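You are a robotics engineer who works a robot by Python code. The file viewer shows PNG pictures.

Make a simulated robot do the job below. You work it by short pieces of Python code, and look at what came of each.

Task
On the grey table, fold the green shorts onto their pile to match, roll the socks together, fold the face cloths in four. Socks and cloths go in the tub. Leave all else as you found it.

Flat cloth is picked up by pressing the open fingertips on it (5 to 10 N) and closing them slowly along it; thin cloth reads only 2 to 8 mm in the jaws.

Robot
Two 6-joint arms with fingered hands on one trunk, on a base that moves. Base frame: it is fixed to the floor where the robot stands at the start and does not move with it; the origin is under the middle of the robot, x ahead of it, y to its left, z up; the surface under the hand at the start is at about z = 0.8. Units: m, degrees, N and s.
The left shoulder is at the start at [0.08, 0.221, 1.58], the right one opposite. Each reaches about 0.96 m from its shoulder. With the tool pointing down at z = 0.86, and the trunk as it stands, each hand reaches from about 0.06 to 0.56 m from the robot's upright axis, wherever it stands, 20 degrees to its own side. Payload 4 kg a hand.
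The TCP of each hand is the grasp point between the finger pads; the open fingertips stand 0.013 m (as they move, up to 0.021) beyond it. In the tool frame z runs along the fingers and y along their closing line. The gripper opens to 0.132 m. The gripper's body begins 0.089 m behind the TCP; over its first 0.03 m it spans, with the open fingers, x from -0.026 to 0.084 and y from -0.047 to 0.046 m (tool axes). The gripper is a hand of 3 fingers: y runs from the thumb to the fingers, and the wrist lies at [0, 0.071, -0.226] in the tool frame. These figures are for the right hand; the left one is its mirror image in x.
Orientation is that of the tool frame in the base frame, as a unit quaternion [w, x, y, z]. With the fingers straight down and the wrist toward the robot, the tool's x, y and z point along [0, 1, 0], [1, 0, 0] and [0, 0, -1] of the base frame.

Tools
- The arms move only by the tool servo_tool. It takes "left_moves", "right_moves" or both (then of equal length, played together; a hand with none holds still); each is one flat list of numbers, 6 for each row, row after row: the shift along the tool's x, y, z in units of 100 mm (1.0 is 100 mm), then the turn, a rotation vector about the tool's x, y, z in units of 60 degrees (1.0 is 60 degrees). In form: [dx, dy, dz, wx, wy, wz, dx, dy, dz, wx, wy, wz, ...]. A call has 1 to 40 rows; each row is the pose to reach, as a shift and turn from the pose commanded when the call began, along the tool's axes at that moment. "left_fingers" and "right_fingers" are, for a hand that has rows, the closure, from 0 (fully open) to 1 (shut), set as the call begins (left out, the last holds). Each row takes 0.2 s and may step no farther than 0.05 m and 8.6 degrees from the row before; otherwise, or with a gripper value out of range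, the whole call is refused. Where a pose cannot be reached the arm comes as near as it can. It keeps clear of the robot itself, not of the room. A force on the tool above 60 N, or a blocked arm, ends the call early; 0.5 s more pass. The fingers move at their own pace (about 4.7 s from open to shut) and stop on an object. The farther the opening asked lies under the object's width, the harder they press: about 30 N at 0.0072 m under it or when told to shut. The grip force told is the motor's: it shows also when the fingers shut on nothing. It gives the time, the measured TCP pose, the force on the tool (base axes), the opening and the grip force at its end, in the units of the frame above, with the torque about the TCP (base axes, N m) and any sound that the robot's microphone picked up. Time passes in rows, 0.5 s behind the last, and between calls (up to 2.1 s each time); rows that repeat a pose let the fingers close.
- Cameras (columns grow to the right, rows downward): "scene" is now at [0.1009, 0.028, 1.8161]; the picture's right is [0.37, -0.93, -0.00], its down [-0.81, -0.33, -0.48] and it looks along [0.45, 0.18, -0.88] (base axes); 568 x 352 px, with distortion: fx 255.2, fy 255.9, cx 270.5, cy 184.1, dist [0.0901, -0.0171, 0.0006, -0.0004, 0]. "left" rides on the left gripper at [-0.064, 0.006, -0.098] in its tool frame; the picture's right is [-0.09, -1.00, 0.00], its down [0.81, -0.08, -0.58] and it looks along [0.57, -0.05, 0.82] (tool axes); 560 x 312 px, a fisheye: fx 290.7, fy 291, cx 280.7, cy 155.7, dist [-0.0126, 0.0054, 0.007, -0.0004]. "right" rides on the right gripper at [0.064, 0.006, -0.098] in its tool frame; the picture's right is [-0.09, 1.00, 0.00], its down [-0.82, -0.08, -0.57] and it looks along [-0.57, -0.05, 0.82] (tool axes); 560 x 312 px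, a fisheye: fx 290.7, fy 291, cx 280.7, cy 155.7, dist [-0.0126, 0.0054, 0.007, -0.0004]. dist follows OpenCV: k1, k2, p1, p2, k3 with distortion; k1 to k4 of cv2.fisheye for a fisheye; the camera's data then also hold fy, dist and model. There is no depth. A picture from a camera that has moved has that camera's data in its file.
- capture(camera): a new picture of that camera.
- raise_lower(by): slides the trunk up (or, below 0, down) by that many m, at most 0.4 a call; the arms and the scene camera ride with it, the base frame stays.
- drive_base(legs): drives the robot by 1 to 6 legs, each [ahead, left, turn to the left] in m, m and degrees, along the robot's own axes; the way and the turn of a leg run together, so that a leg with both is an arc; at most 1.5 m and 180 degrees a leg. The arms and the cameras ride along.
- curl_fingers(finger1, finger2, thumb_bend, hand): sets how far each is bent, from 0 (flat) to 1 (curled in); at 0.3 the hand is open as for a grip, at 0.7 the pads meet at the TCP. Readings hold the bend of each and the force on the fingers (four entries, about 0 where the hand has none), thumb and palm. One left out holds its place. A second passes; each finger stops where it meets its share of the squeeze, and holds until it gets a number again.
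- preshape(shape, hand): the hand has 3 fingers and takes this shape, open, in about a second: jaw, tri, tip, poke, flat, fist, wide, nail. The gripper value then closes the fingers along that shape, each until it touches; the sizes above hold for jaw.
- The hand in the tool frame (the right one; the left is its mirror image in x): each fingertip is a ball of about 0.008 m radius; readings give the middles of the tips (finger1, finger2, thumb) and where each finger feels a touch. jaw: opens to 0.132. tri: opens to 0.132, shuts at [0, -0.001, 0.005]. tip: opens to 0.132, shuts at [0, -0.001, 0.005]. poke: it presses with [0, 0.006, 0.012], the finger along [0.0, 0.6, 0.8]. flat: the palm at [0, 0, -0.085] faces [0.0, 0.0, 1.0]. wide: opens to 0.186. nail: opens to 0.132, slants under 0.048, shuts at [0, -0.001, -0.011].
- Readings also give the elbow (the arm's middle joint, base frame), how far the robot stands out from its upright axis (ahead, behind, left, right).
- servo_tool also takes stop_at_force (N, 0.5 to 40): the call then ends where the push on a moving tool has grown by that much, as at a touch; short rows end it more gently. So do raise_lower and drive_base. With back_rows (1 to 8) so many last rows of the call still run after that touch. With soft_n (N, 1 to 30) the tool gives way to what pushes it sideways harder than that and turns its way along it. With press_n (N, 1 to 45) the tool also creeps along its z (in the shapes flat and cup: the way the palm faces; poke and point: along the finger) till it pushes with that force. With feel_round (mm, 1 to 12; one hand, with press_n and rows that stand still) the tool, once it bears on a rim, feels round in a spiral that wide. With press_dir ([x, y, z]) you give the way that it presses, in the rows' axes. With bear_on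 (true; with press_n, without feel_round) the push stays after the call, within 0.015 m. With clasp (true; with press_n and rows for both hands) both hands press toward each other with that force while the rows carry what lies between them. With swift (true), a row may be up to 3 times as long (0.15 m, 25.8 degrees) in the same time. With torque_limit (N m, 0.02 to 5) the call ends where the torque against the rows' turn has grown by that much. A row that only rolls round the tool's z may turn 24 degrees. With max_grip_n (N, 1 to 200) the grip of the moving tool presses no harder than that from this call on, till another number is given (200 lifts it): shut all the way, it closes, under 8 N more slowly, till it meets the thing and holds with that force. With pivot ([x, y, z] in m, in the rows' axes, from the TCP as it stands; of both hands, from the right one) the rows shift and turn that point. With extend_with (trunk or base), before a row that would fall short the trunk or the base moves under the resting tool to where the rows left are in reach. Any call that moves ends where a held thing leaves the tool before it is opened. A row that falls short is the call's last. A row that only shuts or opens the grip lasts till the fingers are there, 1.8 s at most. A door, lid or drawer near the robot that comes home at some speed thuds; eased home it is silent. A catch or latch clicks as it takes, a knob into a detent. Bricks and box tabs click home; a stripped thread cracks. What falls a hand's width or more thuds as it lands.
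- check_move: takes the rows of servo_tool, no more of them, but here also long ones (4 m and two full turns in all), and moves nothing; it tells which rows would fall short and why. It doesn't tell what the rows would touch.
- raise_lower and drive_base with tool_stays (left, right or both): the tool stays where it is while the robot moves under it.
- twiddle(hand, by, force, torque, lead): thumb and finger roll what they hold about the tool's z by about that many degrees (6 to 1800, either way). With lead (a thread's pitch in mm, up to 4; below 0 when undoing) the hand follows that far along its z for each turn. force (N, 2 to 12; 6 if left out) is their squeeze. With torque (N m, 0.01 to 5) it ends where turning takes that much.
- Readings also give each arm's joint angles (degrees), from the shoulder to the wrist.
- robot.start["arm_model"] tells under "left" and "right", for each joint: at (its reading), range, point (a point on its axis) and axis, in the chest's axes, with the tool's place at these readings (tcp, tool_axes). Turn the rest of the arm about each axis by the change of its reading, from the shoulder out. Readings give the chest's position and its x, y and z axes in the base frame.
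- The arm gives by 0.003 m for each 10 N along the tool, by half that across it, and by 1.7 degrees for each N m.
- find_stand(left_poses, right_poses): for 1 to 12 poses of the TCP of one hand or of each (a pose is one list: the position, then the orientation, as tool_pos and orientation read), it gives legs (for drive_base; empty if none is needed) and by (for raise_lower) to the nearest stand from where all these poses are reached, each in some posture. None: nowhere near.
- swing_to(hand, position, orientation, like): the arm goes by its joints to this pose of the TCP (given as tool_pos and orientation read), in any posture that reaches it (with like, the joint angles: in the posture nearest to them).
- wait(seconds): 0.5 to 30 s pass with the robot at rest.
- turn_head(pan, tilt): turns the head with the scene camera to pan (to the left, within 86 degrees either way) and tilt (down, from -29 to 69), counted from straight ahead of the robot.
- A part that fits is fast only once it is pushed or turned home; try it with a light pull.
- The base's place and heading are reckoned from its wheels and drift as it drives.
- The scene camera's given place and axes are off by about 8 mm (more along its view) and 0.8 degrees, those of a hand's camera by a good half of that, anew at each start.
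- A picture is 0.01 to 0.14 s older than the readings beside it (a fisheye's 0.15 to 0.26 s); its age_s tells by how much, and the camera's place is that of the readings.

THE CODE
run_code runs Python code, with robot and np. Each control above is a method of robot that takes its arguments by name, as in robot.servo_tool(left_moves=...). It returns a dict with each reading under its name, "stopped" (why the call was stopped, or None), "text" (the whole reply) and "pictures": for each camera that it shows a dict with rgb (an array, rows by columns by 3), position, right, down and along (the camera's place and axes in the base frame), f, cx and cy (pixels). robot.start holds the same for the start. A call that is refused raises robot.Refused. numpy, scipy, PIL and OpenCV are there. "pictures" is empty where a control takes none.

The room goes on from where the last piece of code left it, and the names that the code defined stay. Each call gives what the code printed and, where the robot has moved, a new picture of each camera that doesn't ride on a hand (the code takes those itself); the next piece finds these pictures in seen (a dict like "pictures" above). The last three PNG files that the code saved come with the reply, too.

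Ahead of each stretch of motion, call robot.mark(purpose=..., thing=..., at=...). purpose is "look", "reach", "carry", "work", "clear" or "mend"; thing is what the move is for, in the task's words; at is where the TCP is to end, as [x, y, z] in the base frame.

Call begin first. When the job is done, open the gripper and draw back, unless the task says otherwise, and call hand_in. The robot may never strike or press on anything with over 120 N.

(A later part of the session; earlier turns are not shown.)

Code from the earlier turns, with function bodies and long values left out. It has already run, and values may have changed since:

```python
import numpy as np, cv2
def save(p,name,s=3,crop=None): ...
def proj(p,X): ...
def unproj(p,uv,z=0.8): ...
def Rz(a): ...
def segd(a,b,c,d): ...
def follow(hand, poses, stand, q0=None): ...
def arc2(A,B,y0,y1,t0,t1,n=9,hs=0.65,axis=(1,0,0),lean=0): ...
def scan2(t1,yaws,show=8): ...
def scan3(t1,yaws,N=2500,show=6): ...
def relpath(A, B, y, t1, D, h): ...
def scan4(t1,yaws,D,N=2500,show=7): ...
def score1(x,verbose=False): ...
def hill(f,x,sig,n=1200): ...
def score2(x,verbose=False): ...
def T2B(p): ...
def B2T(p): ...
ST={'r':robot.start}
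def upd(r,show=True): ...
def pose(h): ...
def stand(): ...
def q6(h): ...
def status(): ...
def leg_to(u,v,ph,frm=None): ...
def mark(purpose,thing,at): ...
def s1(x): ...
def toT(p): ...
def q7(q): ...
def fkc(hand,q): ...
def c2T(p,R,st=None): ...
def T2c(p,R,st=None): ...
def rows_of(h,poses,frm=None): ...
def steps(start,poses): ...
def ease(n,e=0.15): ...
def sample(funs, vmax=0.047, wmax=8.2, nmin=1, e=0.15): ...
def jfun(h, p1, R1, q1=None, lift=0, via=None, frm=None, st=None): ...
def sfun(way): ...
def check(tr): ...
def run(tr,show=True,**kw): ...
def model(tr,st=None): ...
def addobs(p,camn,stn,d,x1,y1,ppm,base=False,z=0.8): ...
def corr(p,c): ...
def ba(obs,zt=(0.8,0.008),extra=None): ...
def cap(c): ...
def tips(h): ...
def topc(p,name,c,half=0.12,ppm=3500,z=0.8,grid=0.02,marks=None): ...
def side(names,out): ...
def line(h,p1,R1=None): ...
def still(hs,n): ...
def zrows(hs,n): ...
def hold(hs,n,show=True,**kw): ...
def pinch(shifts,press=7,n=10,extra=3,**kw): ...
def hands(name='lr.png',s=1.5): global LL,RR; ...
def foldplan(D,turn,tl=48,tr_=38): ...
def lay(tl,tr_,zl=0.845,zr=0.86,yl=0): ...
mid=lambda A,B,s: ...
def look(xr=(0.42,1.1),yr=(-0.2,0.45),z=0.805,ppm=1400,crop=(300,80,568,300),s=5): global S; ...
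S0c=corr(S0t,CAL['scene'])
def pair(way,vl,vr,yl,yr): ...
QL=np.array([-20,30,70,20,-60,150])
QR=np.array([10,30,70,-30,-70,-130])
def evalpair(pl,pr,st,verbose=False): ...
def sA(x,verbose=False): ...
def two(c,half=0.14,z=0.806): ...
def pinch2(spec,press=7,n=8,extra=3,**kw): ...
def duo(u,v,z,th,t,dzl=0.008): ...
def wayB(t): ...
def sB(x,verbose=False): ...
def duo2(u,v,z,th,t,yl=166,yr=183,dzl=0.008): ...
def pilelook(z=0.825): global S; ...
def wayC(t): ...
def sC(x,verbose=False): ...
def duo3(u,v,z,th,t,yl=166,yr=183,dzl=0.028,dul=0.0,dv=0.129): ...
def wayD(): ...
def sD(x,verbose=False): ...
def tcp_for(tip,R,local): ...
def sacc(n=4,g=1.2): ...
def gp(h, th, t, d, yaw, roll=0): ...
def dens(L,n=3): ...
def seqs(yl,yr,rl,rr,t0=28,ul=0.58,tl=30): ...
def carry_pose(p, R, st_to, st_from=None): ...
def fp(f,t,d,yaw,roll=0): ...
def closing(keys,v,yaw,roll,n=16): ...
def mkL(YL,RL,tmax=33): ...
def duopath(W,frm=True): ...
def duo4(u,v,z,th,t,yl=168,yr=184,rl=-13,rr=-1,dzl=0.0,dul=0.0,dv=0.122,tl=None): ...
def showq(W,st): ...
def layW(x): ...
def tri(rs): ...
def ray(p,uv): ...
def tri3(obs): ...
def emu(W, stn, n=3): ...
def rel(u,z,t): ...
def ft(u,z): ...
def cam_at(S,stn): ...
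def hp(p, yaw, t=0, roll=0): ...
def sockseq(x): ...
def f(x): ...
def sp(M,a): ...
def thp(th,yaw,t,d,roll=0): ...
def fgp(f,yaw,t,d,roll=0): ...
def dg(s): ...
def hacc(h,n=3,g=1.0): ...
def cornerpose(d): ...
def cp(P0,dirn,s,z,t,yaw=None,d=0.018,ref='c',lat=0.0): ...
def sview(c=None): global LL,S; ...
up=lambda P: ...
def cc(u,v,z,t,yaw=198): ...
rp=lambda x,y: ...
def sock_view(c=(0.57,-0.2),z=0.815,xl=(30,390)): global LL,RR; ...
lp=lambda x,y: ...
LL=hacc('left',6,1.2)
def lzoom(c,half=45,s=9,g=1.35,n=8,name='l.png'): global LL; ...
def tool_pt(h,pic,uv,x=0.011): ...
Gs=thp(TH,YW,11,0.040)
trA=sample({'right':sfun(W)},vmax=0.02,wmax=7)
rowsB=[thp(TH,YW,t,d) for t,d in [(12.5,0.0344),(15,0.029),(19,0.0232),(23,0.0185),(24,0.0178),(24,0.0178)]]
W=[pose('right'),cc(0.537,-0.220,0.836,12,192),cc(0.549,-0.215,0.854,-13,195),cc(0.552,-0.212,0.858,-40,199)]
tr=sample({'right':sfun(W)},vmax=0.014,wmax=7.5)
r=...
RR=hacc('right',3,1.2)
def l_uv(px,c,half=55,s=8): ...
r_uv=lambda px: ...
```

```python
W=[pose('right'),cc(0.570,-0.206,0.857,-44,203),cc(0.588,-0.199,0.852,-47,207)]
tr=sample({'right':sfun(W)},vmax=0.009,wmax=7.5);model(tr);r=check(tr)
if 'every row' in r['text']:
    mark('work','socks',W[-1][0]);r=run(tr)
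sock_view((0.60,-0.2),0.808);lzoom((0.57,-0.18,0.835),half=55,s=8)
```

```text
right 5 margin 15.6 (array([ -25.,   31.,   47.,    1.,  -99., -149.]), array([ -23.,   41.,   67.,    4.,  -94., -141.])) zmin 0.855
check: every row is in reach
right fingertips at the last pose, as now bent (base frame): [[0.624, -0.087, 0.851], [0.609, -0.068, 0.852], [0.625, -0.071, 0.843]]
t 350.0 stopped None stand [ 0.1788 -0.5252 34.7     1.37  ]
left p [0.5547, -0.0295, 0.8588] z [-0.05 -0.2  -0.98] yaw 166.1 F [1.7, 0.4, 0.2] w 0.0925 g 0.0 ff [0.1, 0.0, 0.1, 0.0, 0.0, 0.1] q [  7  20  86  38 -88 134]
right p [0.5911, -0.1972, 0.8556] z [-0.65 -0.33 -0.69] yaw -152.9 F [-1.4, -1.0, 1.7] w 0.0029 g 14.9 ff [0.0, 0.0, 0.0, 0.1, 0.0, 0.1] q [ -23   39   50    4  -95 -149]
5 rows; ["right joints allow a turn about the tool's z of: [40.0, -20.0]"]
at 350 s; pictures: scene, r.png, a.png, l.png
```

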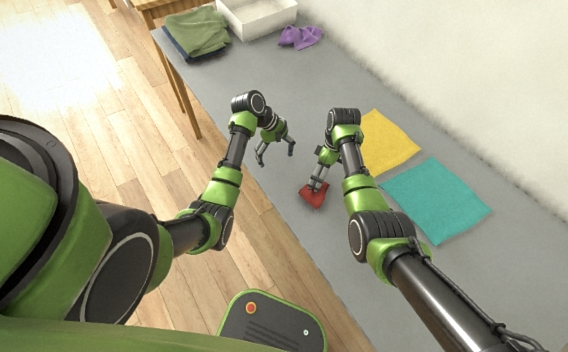

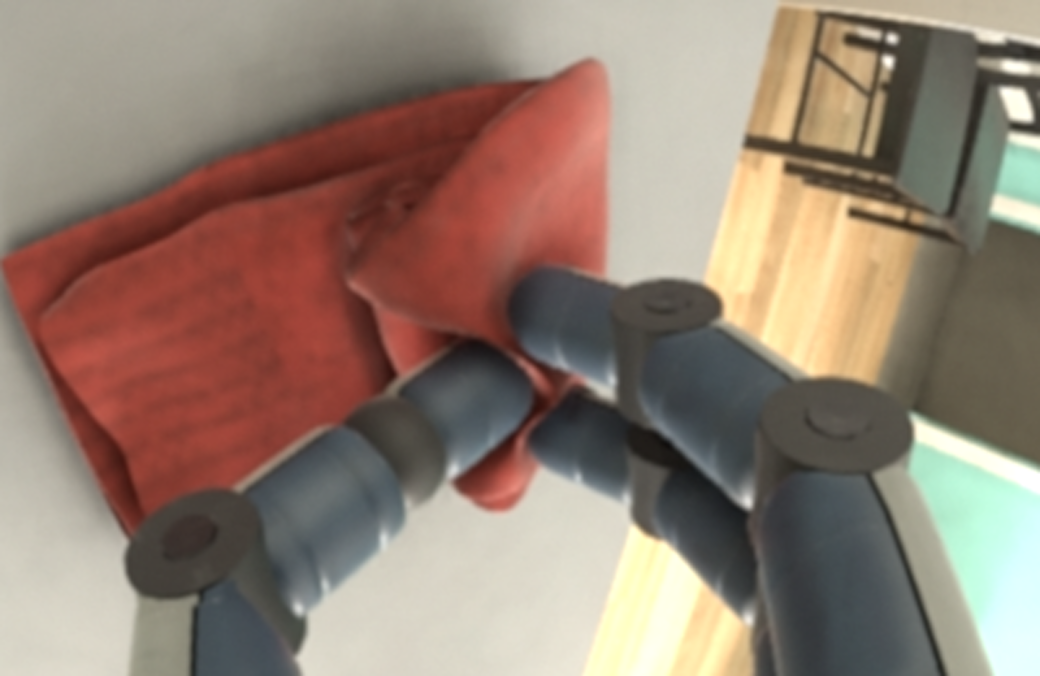

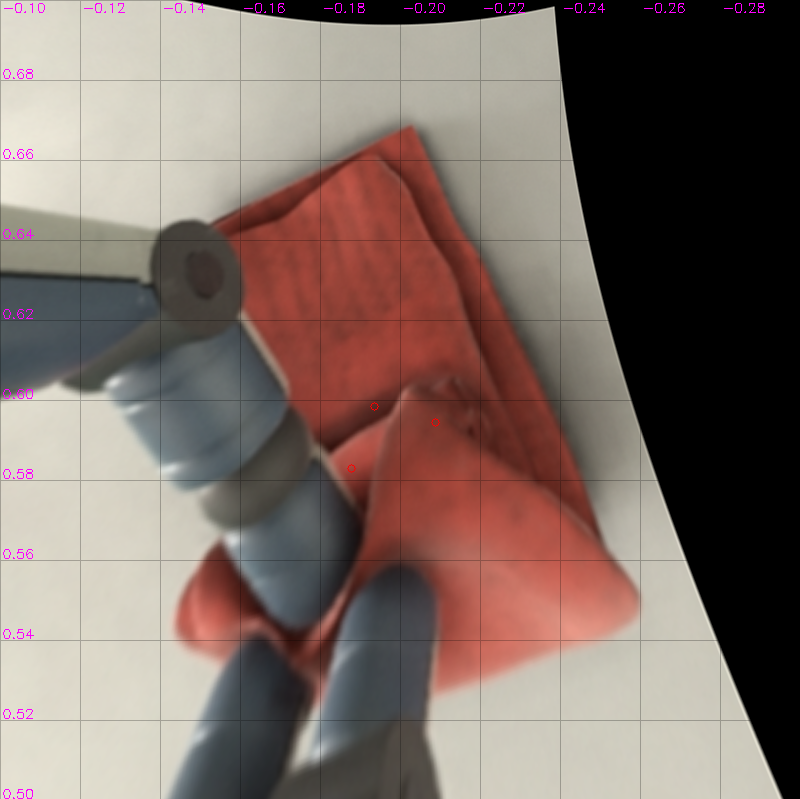

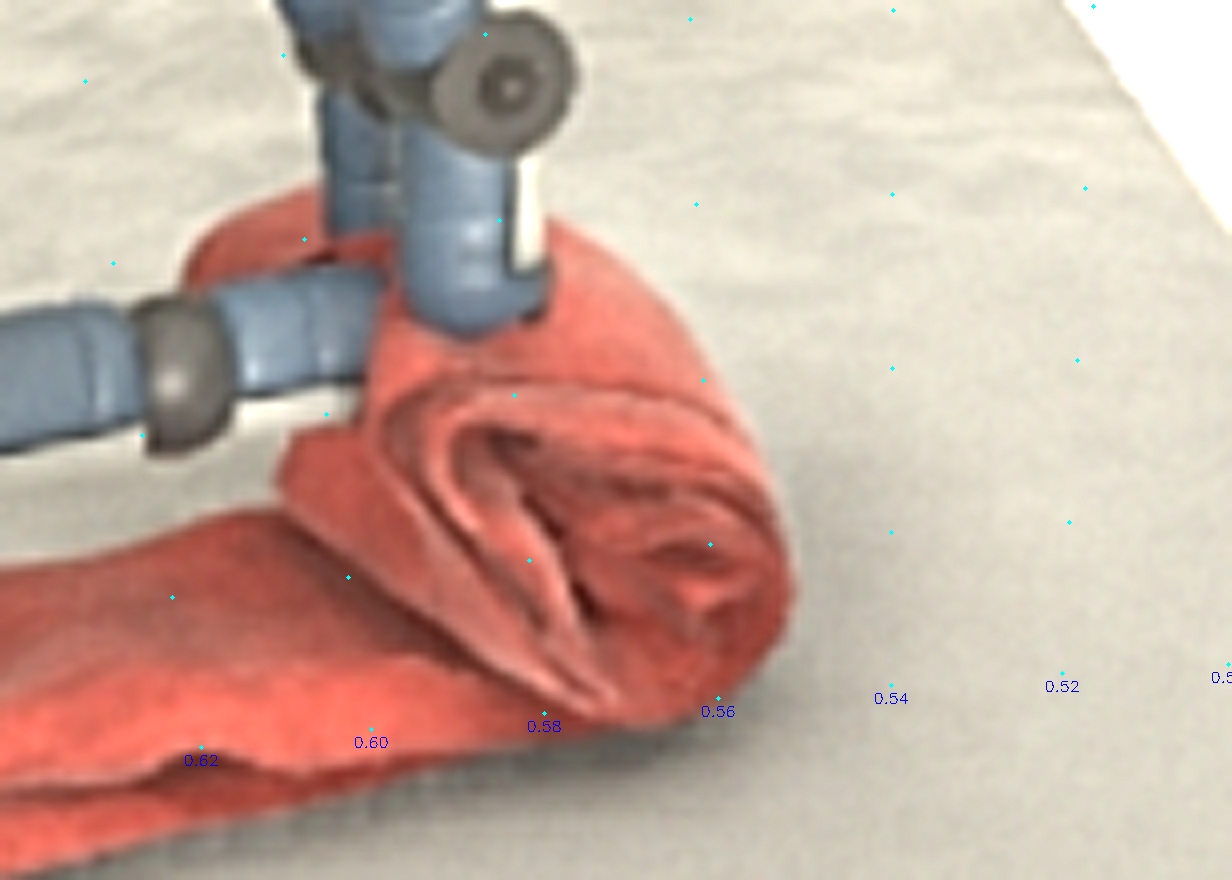

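```python
W=[pose('right'),cc(0.607,-0.194,0.847,-45,210),cc(0.624,-0.189,0.839,-42,212)]
tr=sample({'right':sfun(W)},vmax=0.009,wmax=7.5);model(tr);r=check(tr)
if 'every row' in r['text']:
    mark('work','socks',W[-1][0]);r=run(tr)
sock_view((0.62,-0.2),0.808);lzoom((0.595,-0.17,0.83),half=55,s=8)
```

```text
right 5 margin 15.1 (array([ -23.,   42.,   37.,    1.,  -93., -155.]), array([ -22.,   46.,   46.,    3.,  -85., -150.])) zmin 0.842
check: every row is in reach
right fingertips at the last pose, as now bent (base frame): [[0.658, -0.07, 0.837], [0.641, -0.052, 0.839], [0.658, -0.053, 0.831]]
t 351.4 stopped None stand [ 0.1788 -0.5252 34.7     1.37  ]
left p [0.5547, -0.0295, 0.8588] z [-0.05 -0.2  -0.98] yaw 166.1 F [1.5, 0.3, 0.1] w 0.0925 g 0.1 ff [0.0, 0.0, 0.1, 0.1, 0.0, 0.0] q [  7  20  86  38 -88 134]
right p [0.6262, -0.1874, 0.8416] z [-0.57 -0.36 -0.74] yaw -148.0 F [-1.2, -0.6, 1.7] w 0.0029 g 15.1 ff [0.0, 0.0, 0.0, 0.0, 0.0, 0.0] q [ -23   44   40    1  -86 -155]
5 rows; ["right joints allow a turn about the tool's z of: [20.0, -10.0]"]
at 358 s; pictures: scene, r.png, a.png, l.png
```

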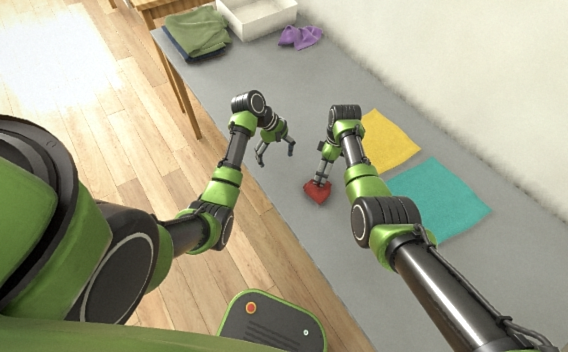

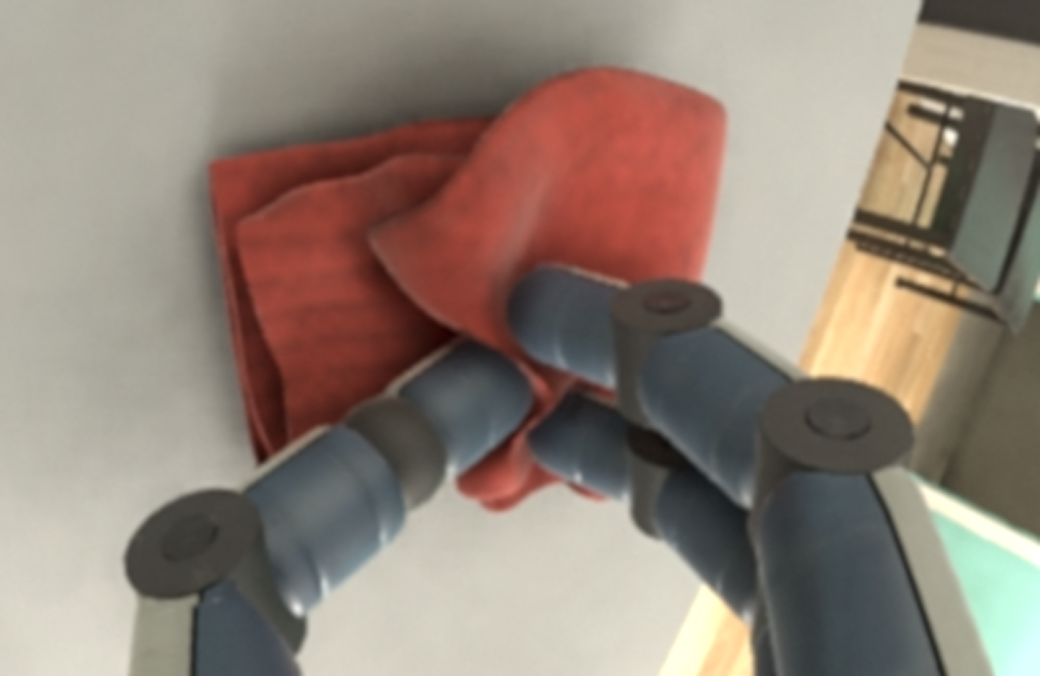

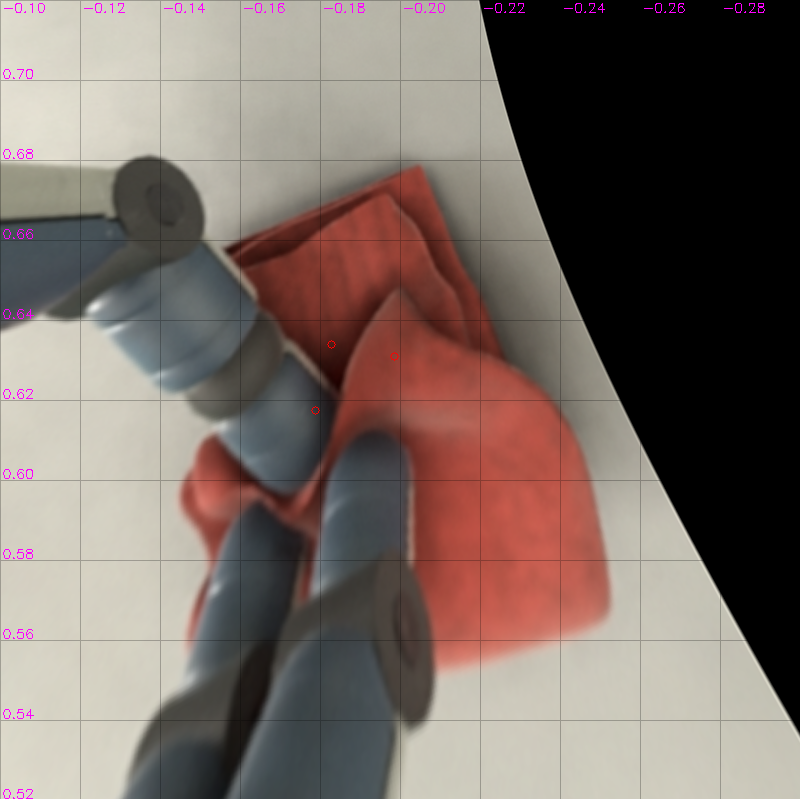

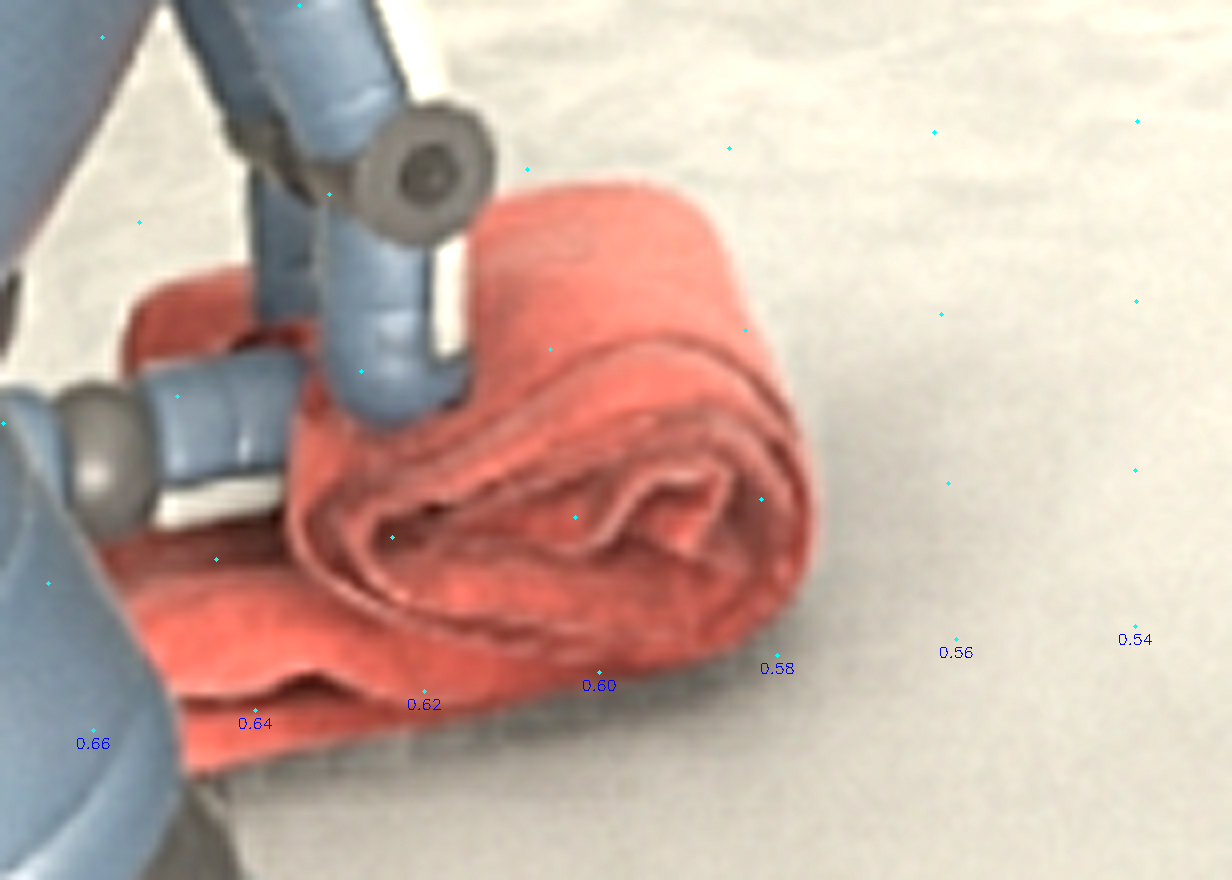

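```python
F0=tips('right')[:2].mean(0);print(F0)
e=Rz(27)@[1,0,0]
ds=[0.0245,0.030,0.0357,0.0413,0.047];ts=[-35,-28,-21,-15,-10]
ss=[0.001,0.002,0.002,0.001,-0.001];zs_=[0.841,0.838,0.836,0.838,0.845]
rows=[fgp([*(F0+s*e)[:2],z],212-i,t,d) for i,(s,z,t,d) in enumerate(zip(ss,zs_,ts,ds))]
E_=hp((0.624,-0.195,0.862),206,0)
t2_=sample({'right':sfun([rows[-1],hp((0.636,-0.186,0.857),207,-4),E_])},vmax=0.01,nmin=7)['right']
tr={'right':rows+t2_};print(len(tr['right']));r=check(tr)
if 'every row' in r['text']:
    mark('clear','socks',E_[0]);r=run(tr,right_fingers=0.27)
sock_view((0.62,-0.2),0.808);lzoom((0.61,-0.17,0.82),half=50,s=8,g=1.2)
```

```text
[ 0.6241 -0.1887  0.8379]
12
check: every row is in reach
right fingertips at the last pose, as now bent (base frame): [[0.659, -0.076, 0.857], [0.643, -0.057, 0.858], [0.662, -0.058, 0.86]]
t 364.1 stopped None stand [ 0.1788 -0.5252 34.7     1.37  ]
left p [0.5548, -0.0294, 0.8587] z [-0.05 -0.2  -0.98] yaw 166.1 F [1.0, -0.2, 0.2] w 0.0925 g 0.0 ff [0.1, 0.0, 0.0, 0.0, 0.1, 0.0] q [  7  20  85  38 -88 134]
right p [0.6243, -0.195, 0.8624] z [-0. -0. -1.] yaw -154.2 F [0.4, -0.1, 0.5] w 0.0969 g 0.0 ff [0.1, 0.0, 0.0, 0.1, 0.1, 0.0] q [ -32   16   92  -26  -77 -140]
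12 rows; ["right joints allow a turn about the tool's z of: [70.0, -20.0]"]
at 364 s; pictures: scene, r.png, a.png, l.png
```

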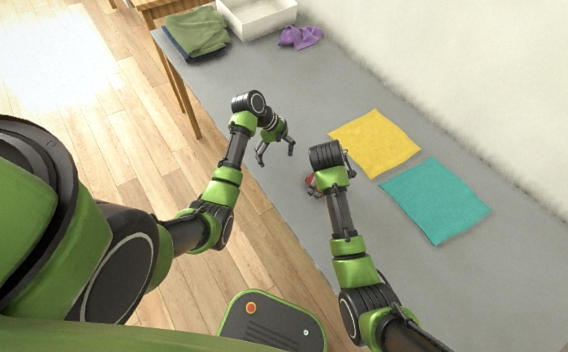

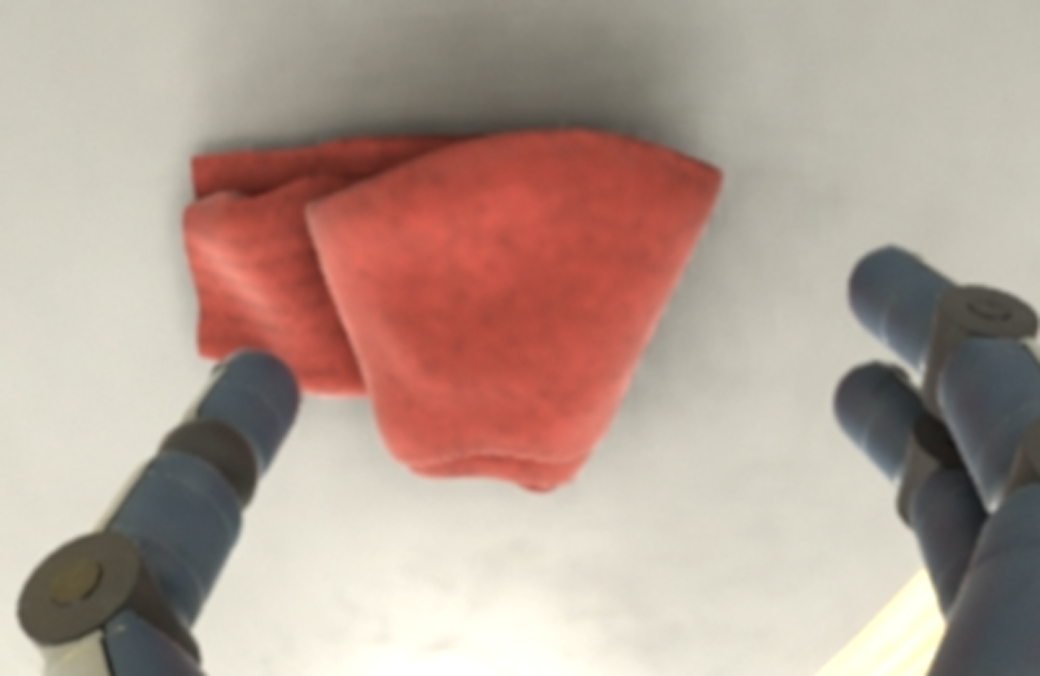

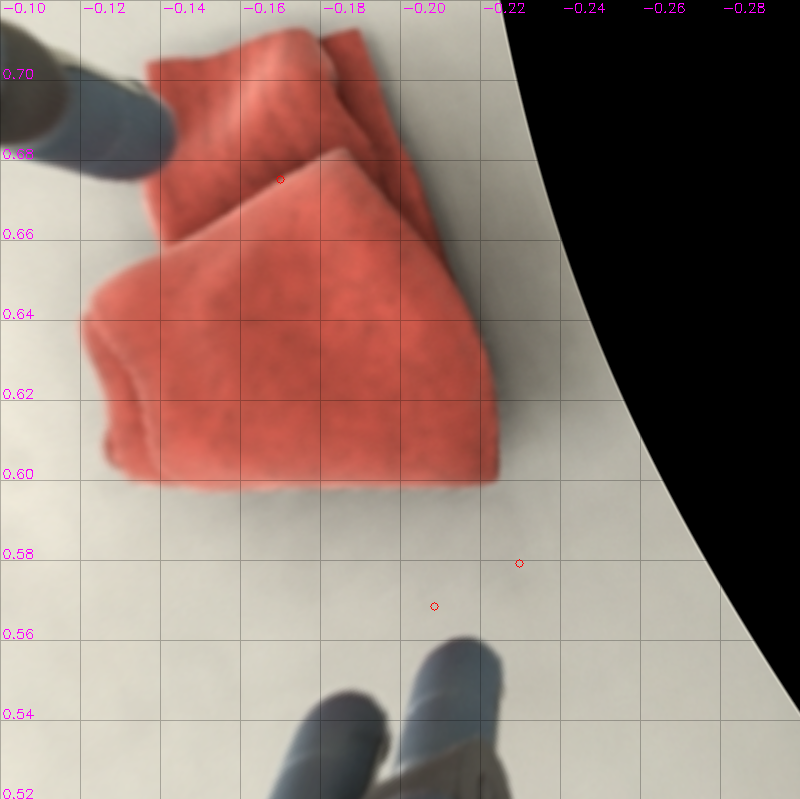

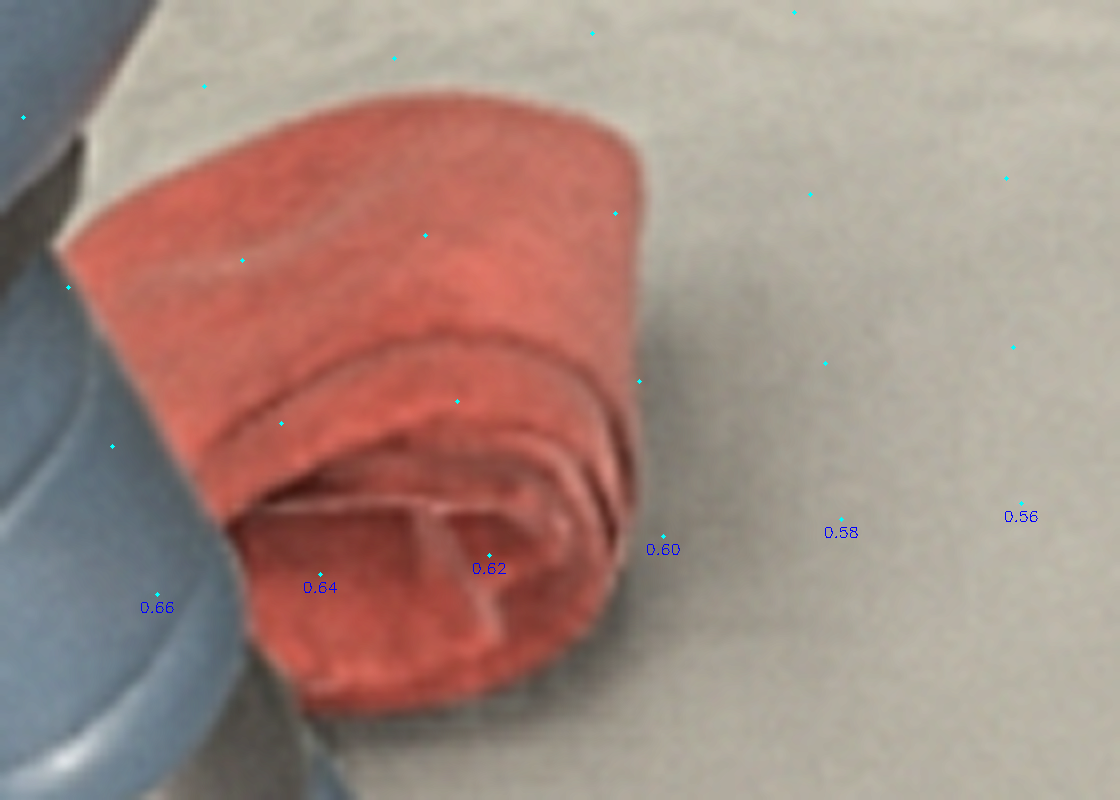

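```python
print(tips('right').round(4),ST['r']['right_fingertips'])
print(QL,QR)
print(ST['r'].get('stands out'),[k for k in ST['r'].keys()])
def landW(dirn,c=(0.915,0.74),tt=-40):
    return [cp(c,dirn,0.07,0.97,0),cp(c,dirn,0.07,0.90,-5),cp(c,dirn,0.03,0.865,-22),cp(c,dirn,0.0,0.84,tt),cp(c,dirn,0.02,0.835,tt),cp(c,dirn,0.04,0.84,-10),cp(c,dirn,0.04,0.95,0)]
def sc(x):
    u0,v0,ph,cz,dirn=x
    if u0>0.30 or not(1.25<cz<1.5): return -200
    for cx,cy in((0.24,0.23),(0.24,-0.23),(0.0,0.23)):
        c=np.array([u0,v0,0])+Rz(ph)@[cx,cy,0]
        if c[1]>0.84: return -200
    return follow('right',landW(dirn),np.array([u0,v0,ph,cz]),q6('right'))[0]
for ph in(0,10,20,30):
    x,b=hill(sc,[0.29,0.55,ph,1.33,ph],[0.02,0.03,0,0.03,6],400);print(np.round(x,3),round(b,1))
```

```text
[[ 0.579  -0.2298  0.8578]
 [ 0.5685 -0.2087  0.857 ]
 [ 0.6752 -0.1701  0.8585]] [[0.0117, 0.0559, 0.0048], [-0.0119, 0.0562, 0.0055], [-0.0002, -0.0567, 0.0037]]
[-20  30  70  20 -60 150] [  10   30   70  -30  -70 -130]
[0.68, 0.29, 0.34, 0.32] ['stopped', 'text', 't', 'left_tool_pos', 'left_orientation', 'left_ft_force', 'left_wrist_torque', 'left_gripper_width', 'left_gripper_force', 'left_shape', 'left_bend', 'left_finger forces', 'left_fingertips', 'left_joint angles', 'left_elbow', 'right_tool_pos', 'right_orientation', 'right_ft_force', 'right_wrist_torque', 'right_gripper_width', 'right_gripper_force', 'right_shape', 'right_bend', 'right_finger forces', 'right_fingertips', 'right_joint angles', 'right_elbow', "right joints allow a turn about the tool's z of", 'trunk travel left (down, up)', 'robot x, y, heading', 'stands out', 'chest position', 'chest axes', 'head pan, tilt', 'pictures']
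[0.29 0.55 0.   1.33 0.  ] -99
[ 0.29  0.55 10.    1.33 10.  ] -99
[ 0.264  0.538 20.     1.362 18.948] -99
[ 0.287  0.498 30.     1.344 25.249] -99
at 364 s; pictures: none, as the robot has not moved
```

```python
print(ST['r']['trunk travel left (down, up)'])
def landW(dirn,c=(0.915,0.74),tt=-40):
    return [cp(c,dirn,0.06,0.95,5),cp(c,dirn,0.06,0.90,0),cp(c,dirn,0.03,0.865,tt/2),cp(c,dirn,0.0,0.84,tt),cp(c,dirn,0.015,0.835,tt),cp(c,dirn,0.035,0.84,-10),cp(c,dirn,0.035,0.93,0)]
res=[]
for tt in(-15,-25,-35):
  for ph in(0,15,30,45):
    best=(-999,)
    for v0 in(0.5,0.56,0.62):
      if max((Rz(ph)@[cx,cy,0])[1] for cx,cy in((0.24,0.23),(0,0.23)))+v0>0.87: continue
      for cz in(1.2,1.27,1.34):
        for dirn in(ph-25,ph-10,ph+5):
          m=follow('right',landW(dirn,tt=tt),np.array([0.30,v0,ph,cz]),q6('right'))[0]
          if m>best[0]: best=(round(m,1),v0,cz,dirn)
    print(tt,ph,best)
print('left')
for tt in(-15,-25,-35):
  for ph in(-15,0,15):
    best=(-999,)
    for v0 in(0.35,0.43,0.5):
      for cz in(1.2,1.27,1.34):
        for dirn in(ph-5,ph+10,ph+25):
          m=follow('left',landW(dirn,tt=tt),np.array([0.30,v0,ph,cz]),q6('left'))[0]
          if m>best[0]: best=(round(m,1),v0,cz,dirn)
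    print(tt,ph,best)
```

```text
[-0.623, 0.217]
-15 0 (np.float64(27.5), 0.62, 1.27, -10)
-15 15 (np.float64(30.1), 0.56, 1.34, -10)
-15 30 (np.float64(26.6), 0.5, 1.34, 5)
-15 45 (np.float64(10.2), 0.5, 1.34, 20)
-25 0 (np.float64(21.4), 0.62, 1.27, -25)
-25 15 (np.float64(22.0), 0.56, 1.27, -10)
-25 30 (np.float64(26.6), 0.5, 1.34, 5)
-25 45 (np.float64(10.2), 0.5, 1.34, 20)
-35 0 (np.float64(15.0), 0.62, 1.2, -25)
-35 15 (np.float64(15.9), 0.56, 1.2, 5)
-35 30 (np.float64(19.9), 0.5, 1.27, 5)
-35 45 (np.float64(9.4), 0.5, 1.34, 20)
left
-15 -15 (np.float64(24.1), 0.35, 1.34, -20)
-15 0 (np.float64(13.0), 0.35, 1.34, -5)
-15 15 (np.float64(-0.3), 0.5, 1.34, 40)
-25 -15 (np.float64(21.6), 0.35, 1.34, -20)
-25 0 (np.float64(12.9), 0.35, 1.34, -5)
-25 15 (np.float64(-3.2), 0.35, 1.34, 10)
-35 -15 (np.float64(19.0), 0.35, 1.34, -20)
-35 0 (np.float64(11.7), 0.35, 1.34, -5)
-35 15 (np.float64(-13.1), 0.5, 1.2, 40)
at 364 s; pictures: none, as the robot has not moved
```

```python
TH=np.array([0.632,-0.183,0.821]);YW=188
Gs=thp(TH,YW,15,0.046)
W=[pose('right'),thp(TH+[0.002,0,0.036],YW+7,9,0.046),thp(TH+[0,0,0.024],YW+1,14,0.046),Gs]
trA=sample({'right':sfun(W)},vmax=0.008,wmax=3,nmin=11);model(trA)
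rowsB=[thp(TH,YW,t,d) for t,d in [(17,0.0404),(19.5,0.0348),(23,0.0292),(26,0.025),(26,0.024),(26,0.024)]]
r=check({'right':trA['right']+rowsB})
if 'every row' in r['text']:
    mark('reach','socks',Gs[0])
    r=run(trA,right_fingers=0.775)
    print(tips('right').round(4))
    lzoom((0.615,-0.16,0.825),name='l0.png',g=1.2,n=3)
    r=run({'right':rowsB},right_fingers=1.0,max_grip_n=15)
    print(tips('right').round(4))
    RR=hacc('right',3,1.2);save(RR,'r.png',2.6,(60,0,460,260));lzoom((0.615,-0.16,0.825),g=1.2)
```

```text
right 11 margin 33.5 (array([ -41.,   14.,   82.,  -51.,  -78., -139.]), array([ -32.,   16.,   91.,  -27.,  -76., -109.])) zmin 0.819
check: every row is in reach
right fingertips at the last pose, as now bent (base frame): [[0.603, -0.085, 0.79], [0.595, -0.063, 0.79], [0.694, -0.04, 0.841]]
t 366.6 stopped None stand [ 0.1788 -0.5252 34.7     1.3701]
left p [0.5544, -0.0295, 0.8589] z [-0.05 -0.2  -0.98] yaw 166.1 F [1.1, -0.4, 0.0] w 0.0925 g 0.1 ff [0.1, 0.0, 0.0, 0.0, 0.0, 0.0] q [  7  20  85  38 -88 134]
right p [0.6086, -0.1861, 0.8206] z [ 0.26  0.04 -0.96] yaw -171.7 F [-0.3, -0.4, 3.1] w 0.0302 g 0.1 ff [0.1, 0.0, 0.0, 0.1, 0.0, 0.1] q [ -42   14   83  -52  -76 -109]
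11 rows; ["right joints allow a turn about the tool's z of: [70.0, -50.0]"]
[[ 0.5904 -0.2013  0.8103]
 [ 0.5864 -0.1775  0.8103]
 [ 0.6325 -0.1829  0.823 ]]
t 368.3 stopped None stand [ 0.1788 -0.5252 34.7     1.37  ]
left p [0.5546, -0.0295, 0.8589] z [-0.05 -0.2  -0.98] yaw 166.1 F [1.1, -0.5, 0.2] w 0.0925 g 0.0 ff [0.0, 0.0, 0.0, 0.0, 0.0, 0.0] q [  7  20  85  38 -88 134]
right p [0.6191, -0.1846, 0.8193] z [ 0.43  0.06 -0.9 ] yaw -172.1 F [-0.5, -0.8, 3.5] w 0.0027 g 5.3 ff [0.0, 0.1, 0.0, 0.1, 0.0, 0.0] q [ -44   13   80  -64  -74 -100]
6 rows; ["right joints allow a turn about the tool's z of: [80.0, -50.0]"]
[[ 0.6201 -0.1965  0.8111]
 [ 0.6141 -0.173   0.8112]
 [ 0.6393 -0.1824  0.8236]]
at 369 s; pictures: scene, l0.png, r.png, l.png
```

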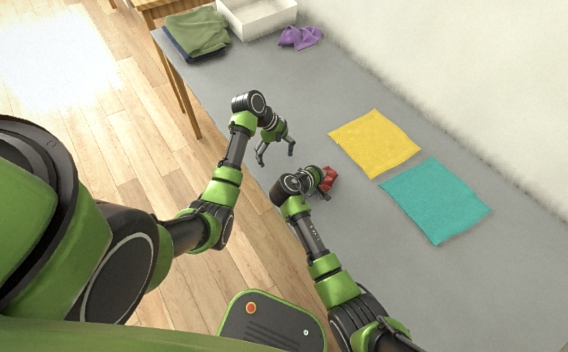

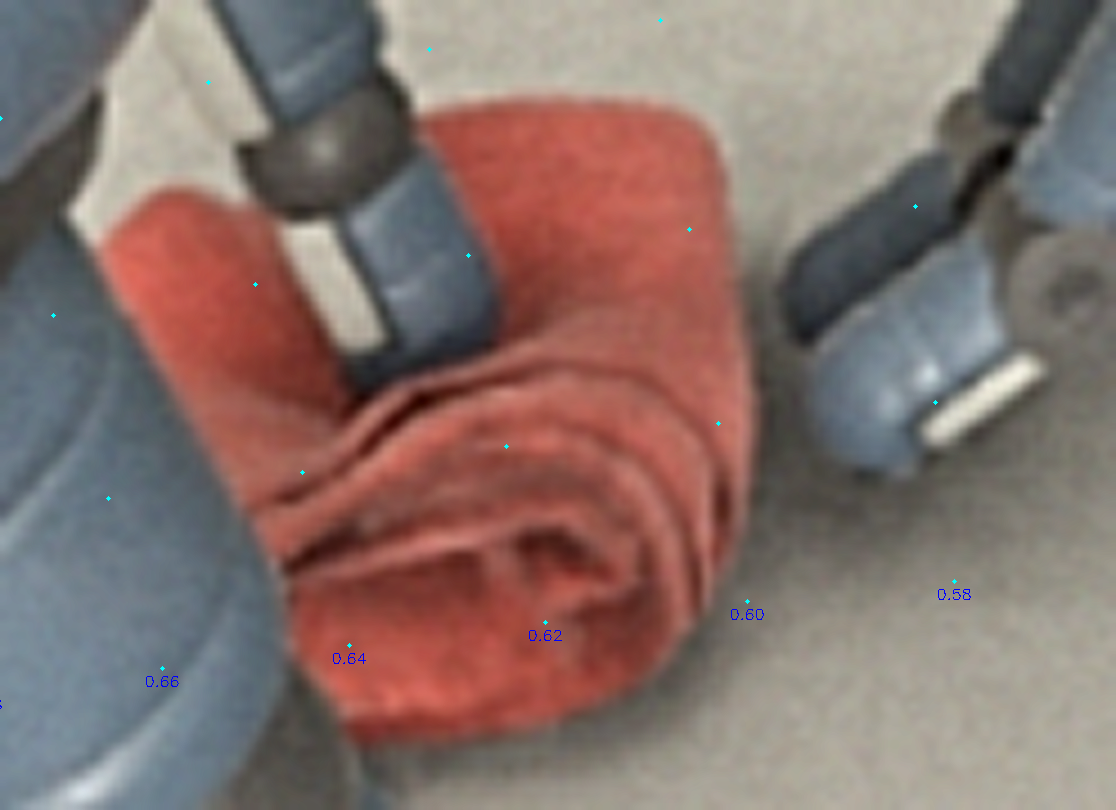

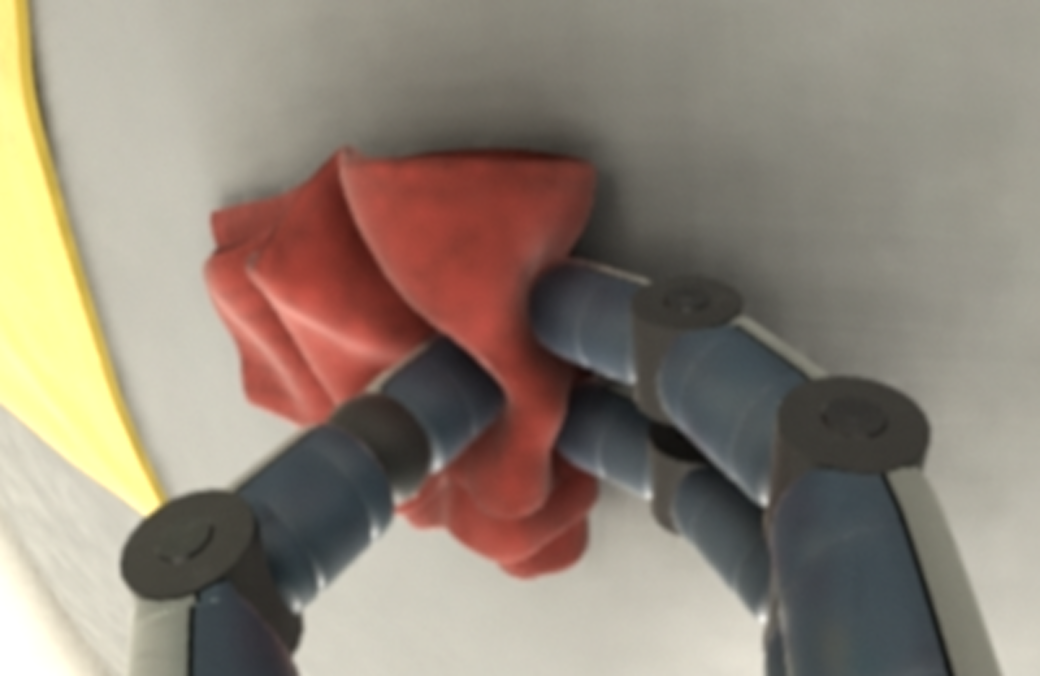

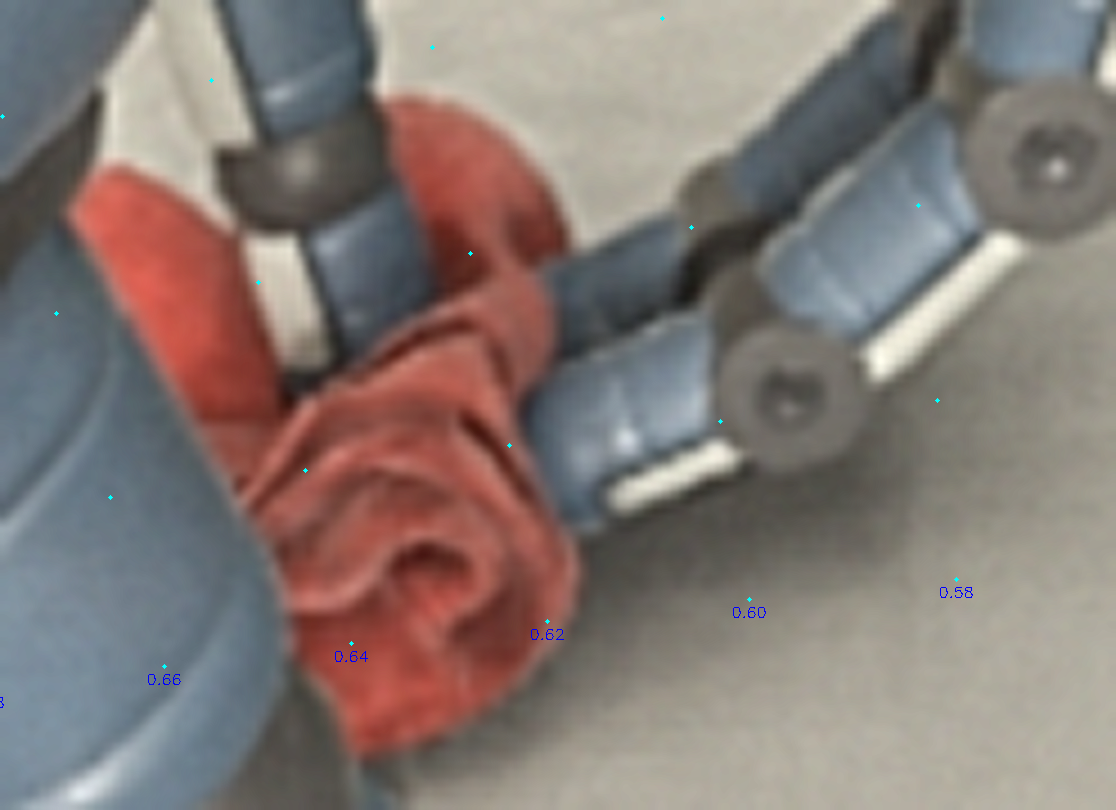

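```python
def landW(dirn,c):
    return [cp(c,dirn,0.05,1.02,5),cp(c,dirn,0.05,0.905,0),cp(c,dirn,0.0,0.87,-12),cp(c,dirn,0.02,0.86,-22),cp(c,dirn,0.045,0.84,-28),cp(c,dirn,0.07,0.84,-10),cp(c,dirn,0.06,0.95,0)]
for c in((0.885,0.725),(0.885,0.86)):
  for cz in(1.37,1.31):
    for ph in(10,20,30):
      best=(-999,)
      for v0 in(0.45,0.5,0.55,0.6):
        if max((Rz(ph)@[cx,cy,0])[1] for cx,cy in((0.24,0.23),(0,0.23)))+v0>0.86: continue
        for dirn in(-10,0,10):
          m=follow('right',landW(dirn,c),np.array([0.29,v0,ph,cz]),q6('right'))[0]
          if m>best[0]: best=(round(m,1),v0,dirn)
      print(c,cz,ph,best)
save(S0c,'s.png',2.4)
```

```text
(0.885, 0.725) 1.37 10 (-99, 0.45, -10)
(0.885, 0.725) 1.37 20 (np.float64(17.0), 0.55, -10)
(0.885, 0.725) 1.37 30 (np.float64(20.6), 0.5, -10)
(0.885, 0.725) 1.31 10 (np.float64(2.3), 0.55, -10)
(0.885, 0.725) 1.31 20 (np.float64(20.2), 0.55, 0)
(0.885, 0.725) 1.31 30 (np.float64(18.2), 0.5, 0)
(0.885, 0.86) 1.37 10 (-99, 0.45, -10)
(0.885, 0.86) 1.37 20 (-99, 0.45, -10)
(0.885, 0.86) 1.37 30 (-99, 0.45, -10)
(0.885, 0.86) 1.31 10 (-99, 0.45, -10)
(0.885, 0.86) 1.31 20 (-99, 0.45, -10)
(0.885, 0.86) 1.31 30 (-99, 0.45, -10)
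at 369 s; pictures: s.png
```

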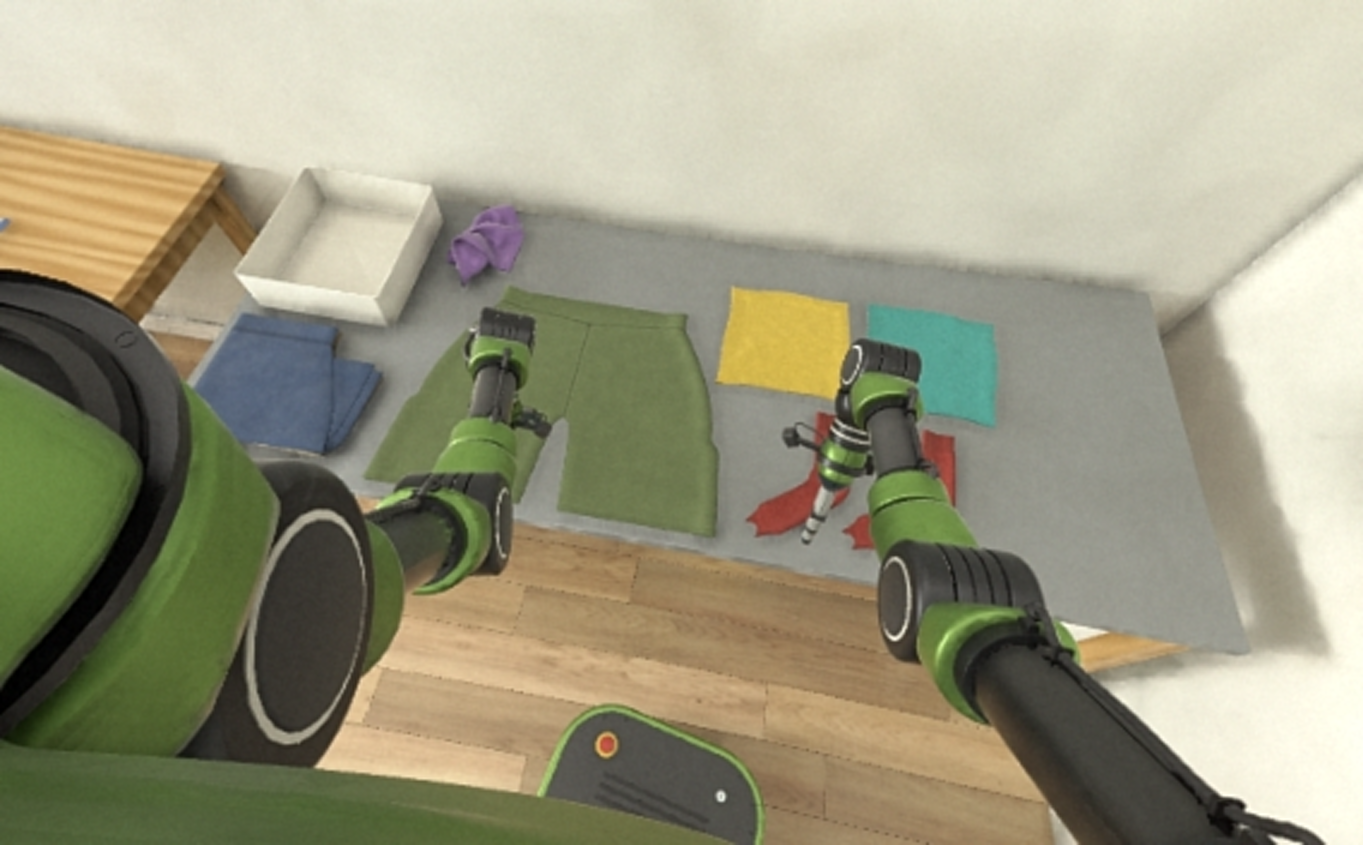

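```python
STB=np.array([0.285,0.51,28,1.37])
PRt=hp((0.935,0.725,1.02),178,5);PLt=hp((0.88,0.94,1.0),182,10)
print(follow('left',[PLt],STB,q6('left'))[:2],follow('right',[PRt],STB,q6('right'))[:2])
pr_=carry_pose(*PRt,STB);pl_=carry_pose(*PLt,STB);print(pr_[0],pl_[0])
p0=pose('right')[0]
tr=sample({'right':sfun([pose('right'),hp(p0+[0.02,0,0.045],188,15),hp((p0+pr_[0])/2+[0,0,0.03],186,6),pr_]),'left':line('left',*pl_)},vmax=0.03,wmax=7)
model(tr);r=check(tr)
if 'every row' in r['text']:
    mark('carry','socks',pr_[0]);r=run(tr)
    hands(s=1.6)
```

```text
(np.float64(9.315696021579953), array([[ -7.3302,  33.7634,  84.8419,  15.0528, -70.768 , 162.6843]])) (np.float64(25.47333161194949), array([[ -16.2632,   33.4721,   90.6339,  -30.7241,  -89.5267, -143.2552]]))
[ 0.7993 -0.2358  1.02  ] [ 0.7196 -0.0287  1.    ]
right 11 margin 25.5 (array([ -43.,   14.,   81.,  -61.,  -90., -143.]), array([ -16.,   33.,   93.,  -31.,  -74., -104.])) zmin 0.826
left 11 margin 9.3 (array([ -7.,  21.,  85.,  15., -86., 136.]), array([  6.,  34.,  87.,  37., -71., 163.])) zmin 0.87
armdist 0.051
check: every row is in reach
left fingertips at the last pose, as now bent (base frame): [[0.658, 0.109, 0.986], [0.666, 0.086, 0.987], [0.762, 0.134, 1.007]]
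right fingertips at the last pose, as now bent (base frame): [[0.833, -0.084, 1.011], [0.825, -0.062, 1.012], [0.849, -0.067, 1.015]]
t 372.2 stopped None stand [ 0.1788 -0.5252 34.7     1.37  ]
left p [0.7194, -0.0287, 1.0009] z [ 0.17  0.02 -0.99] yaw -171.1 F [1.4, -0.9, 0.4] w 0.0925 g 0.0 ff [0.0, 0.1, 0.0, 0.1, 0.0, 0.0] q [ -7  33  86  15 -72 163]
right p [0.8013, -0.2365, 1.0177] z [ 0.09  0.01 -1.  ] yaw -175.1 F [-0.2, 0.2, -0.1] w 0.0027 g 14.9 ff [0.1, 0.0, 0.0, 0.1, 0.0, 0.0] q [ -16   33   92  -30  -90 -144]
11 rows; ["left joints allow a turn about the tool's z of: [100.0, 0.0]", "right joints allow a turn about the tool's z of: [50.0, -30.0]"]
at 373 s; pictures: scene, lr.png
```

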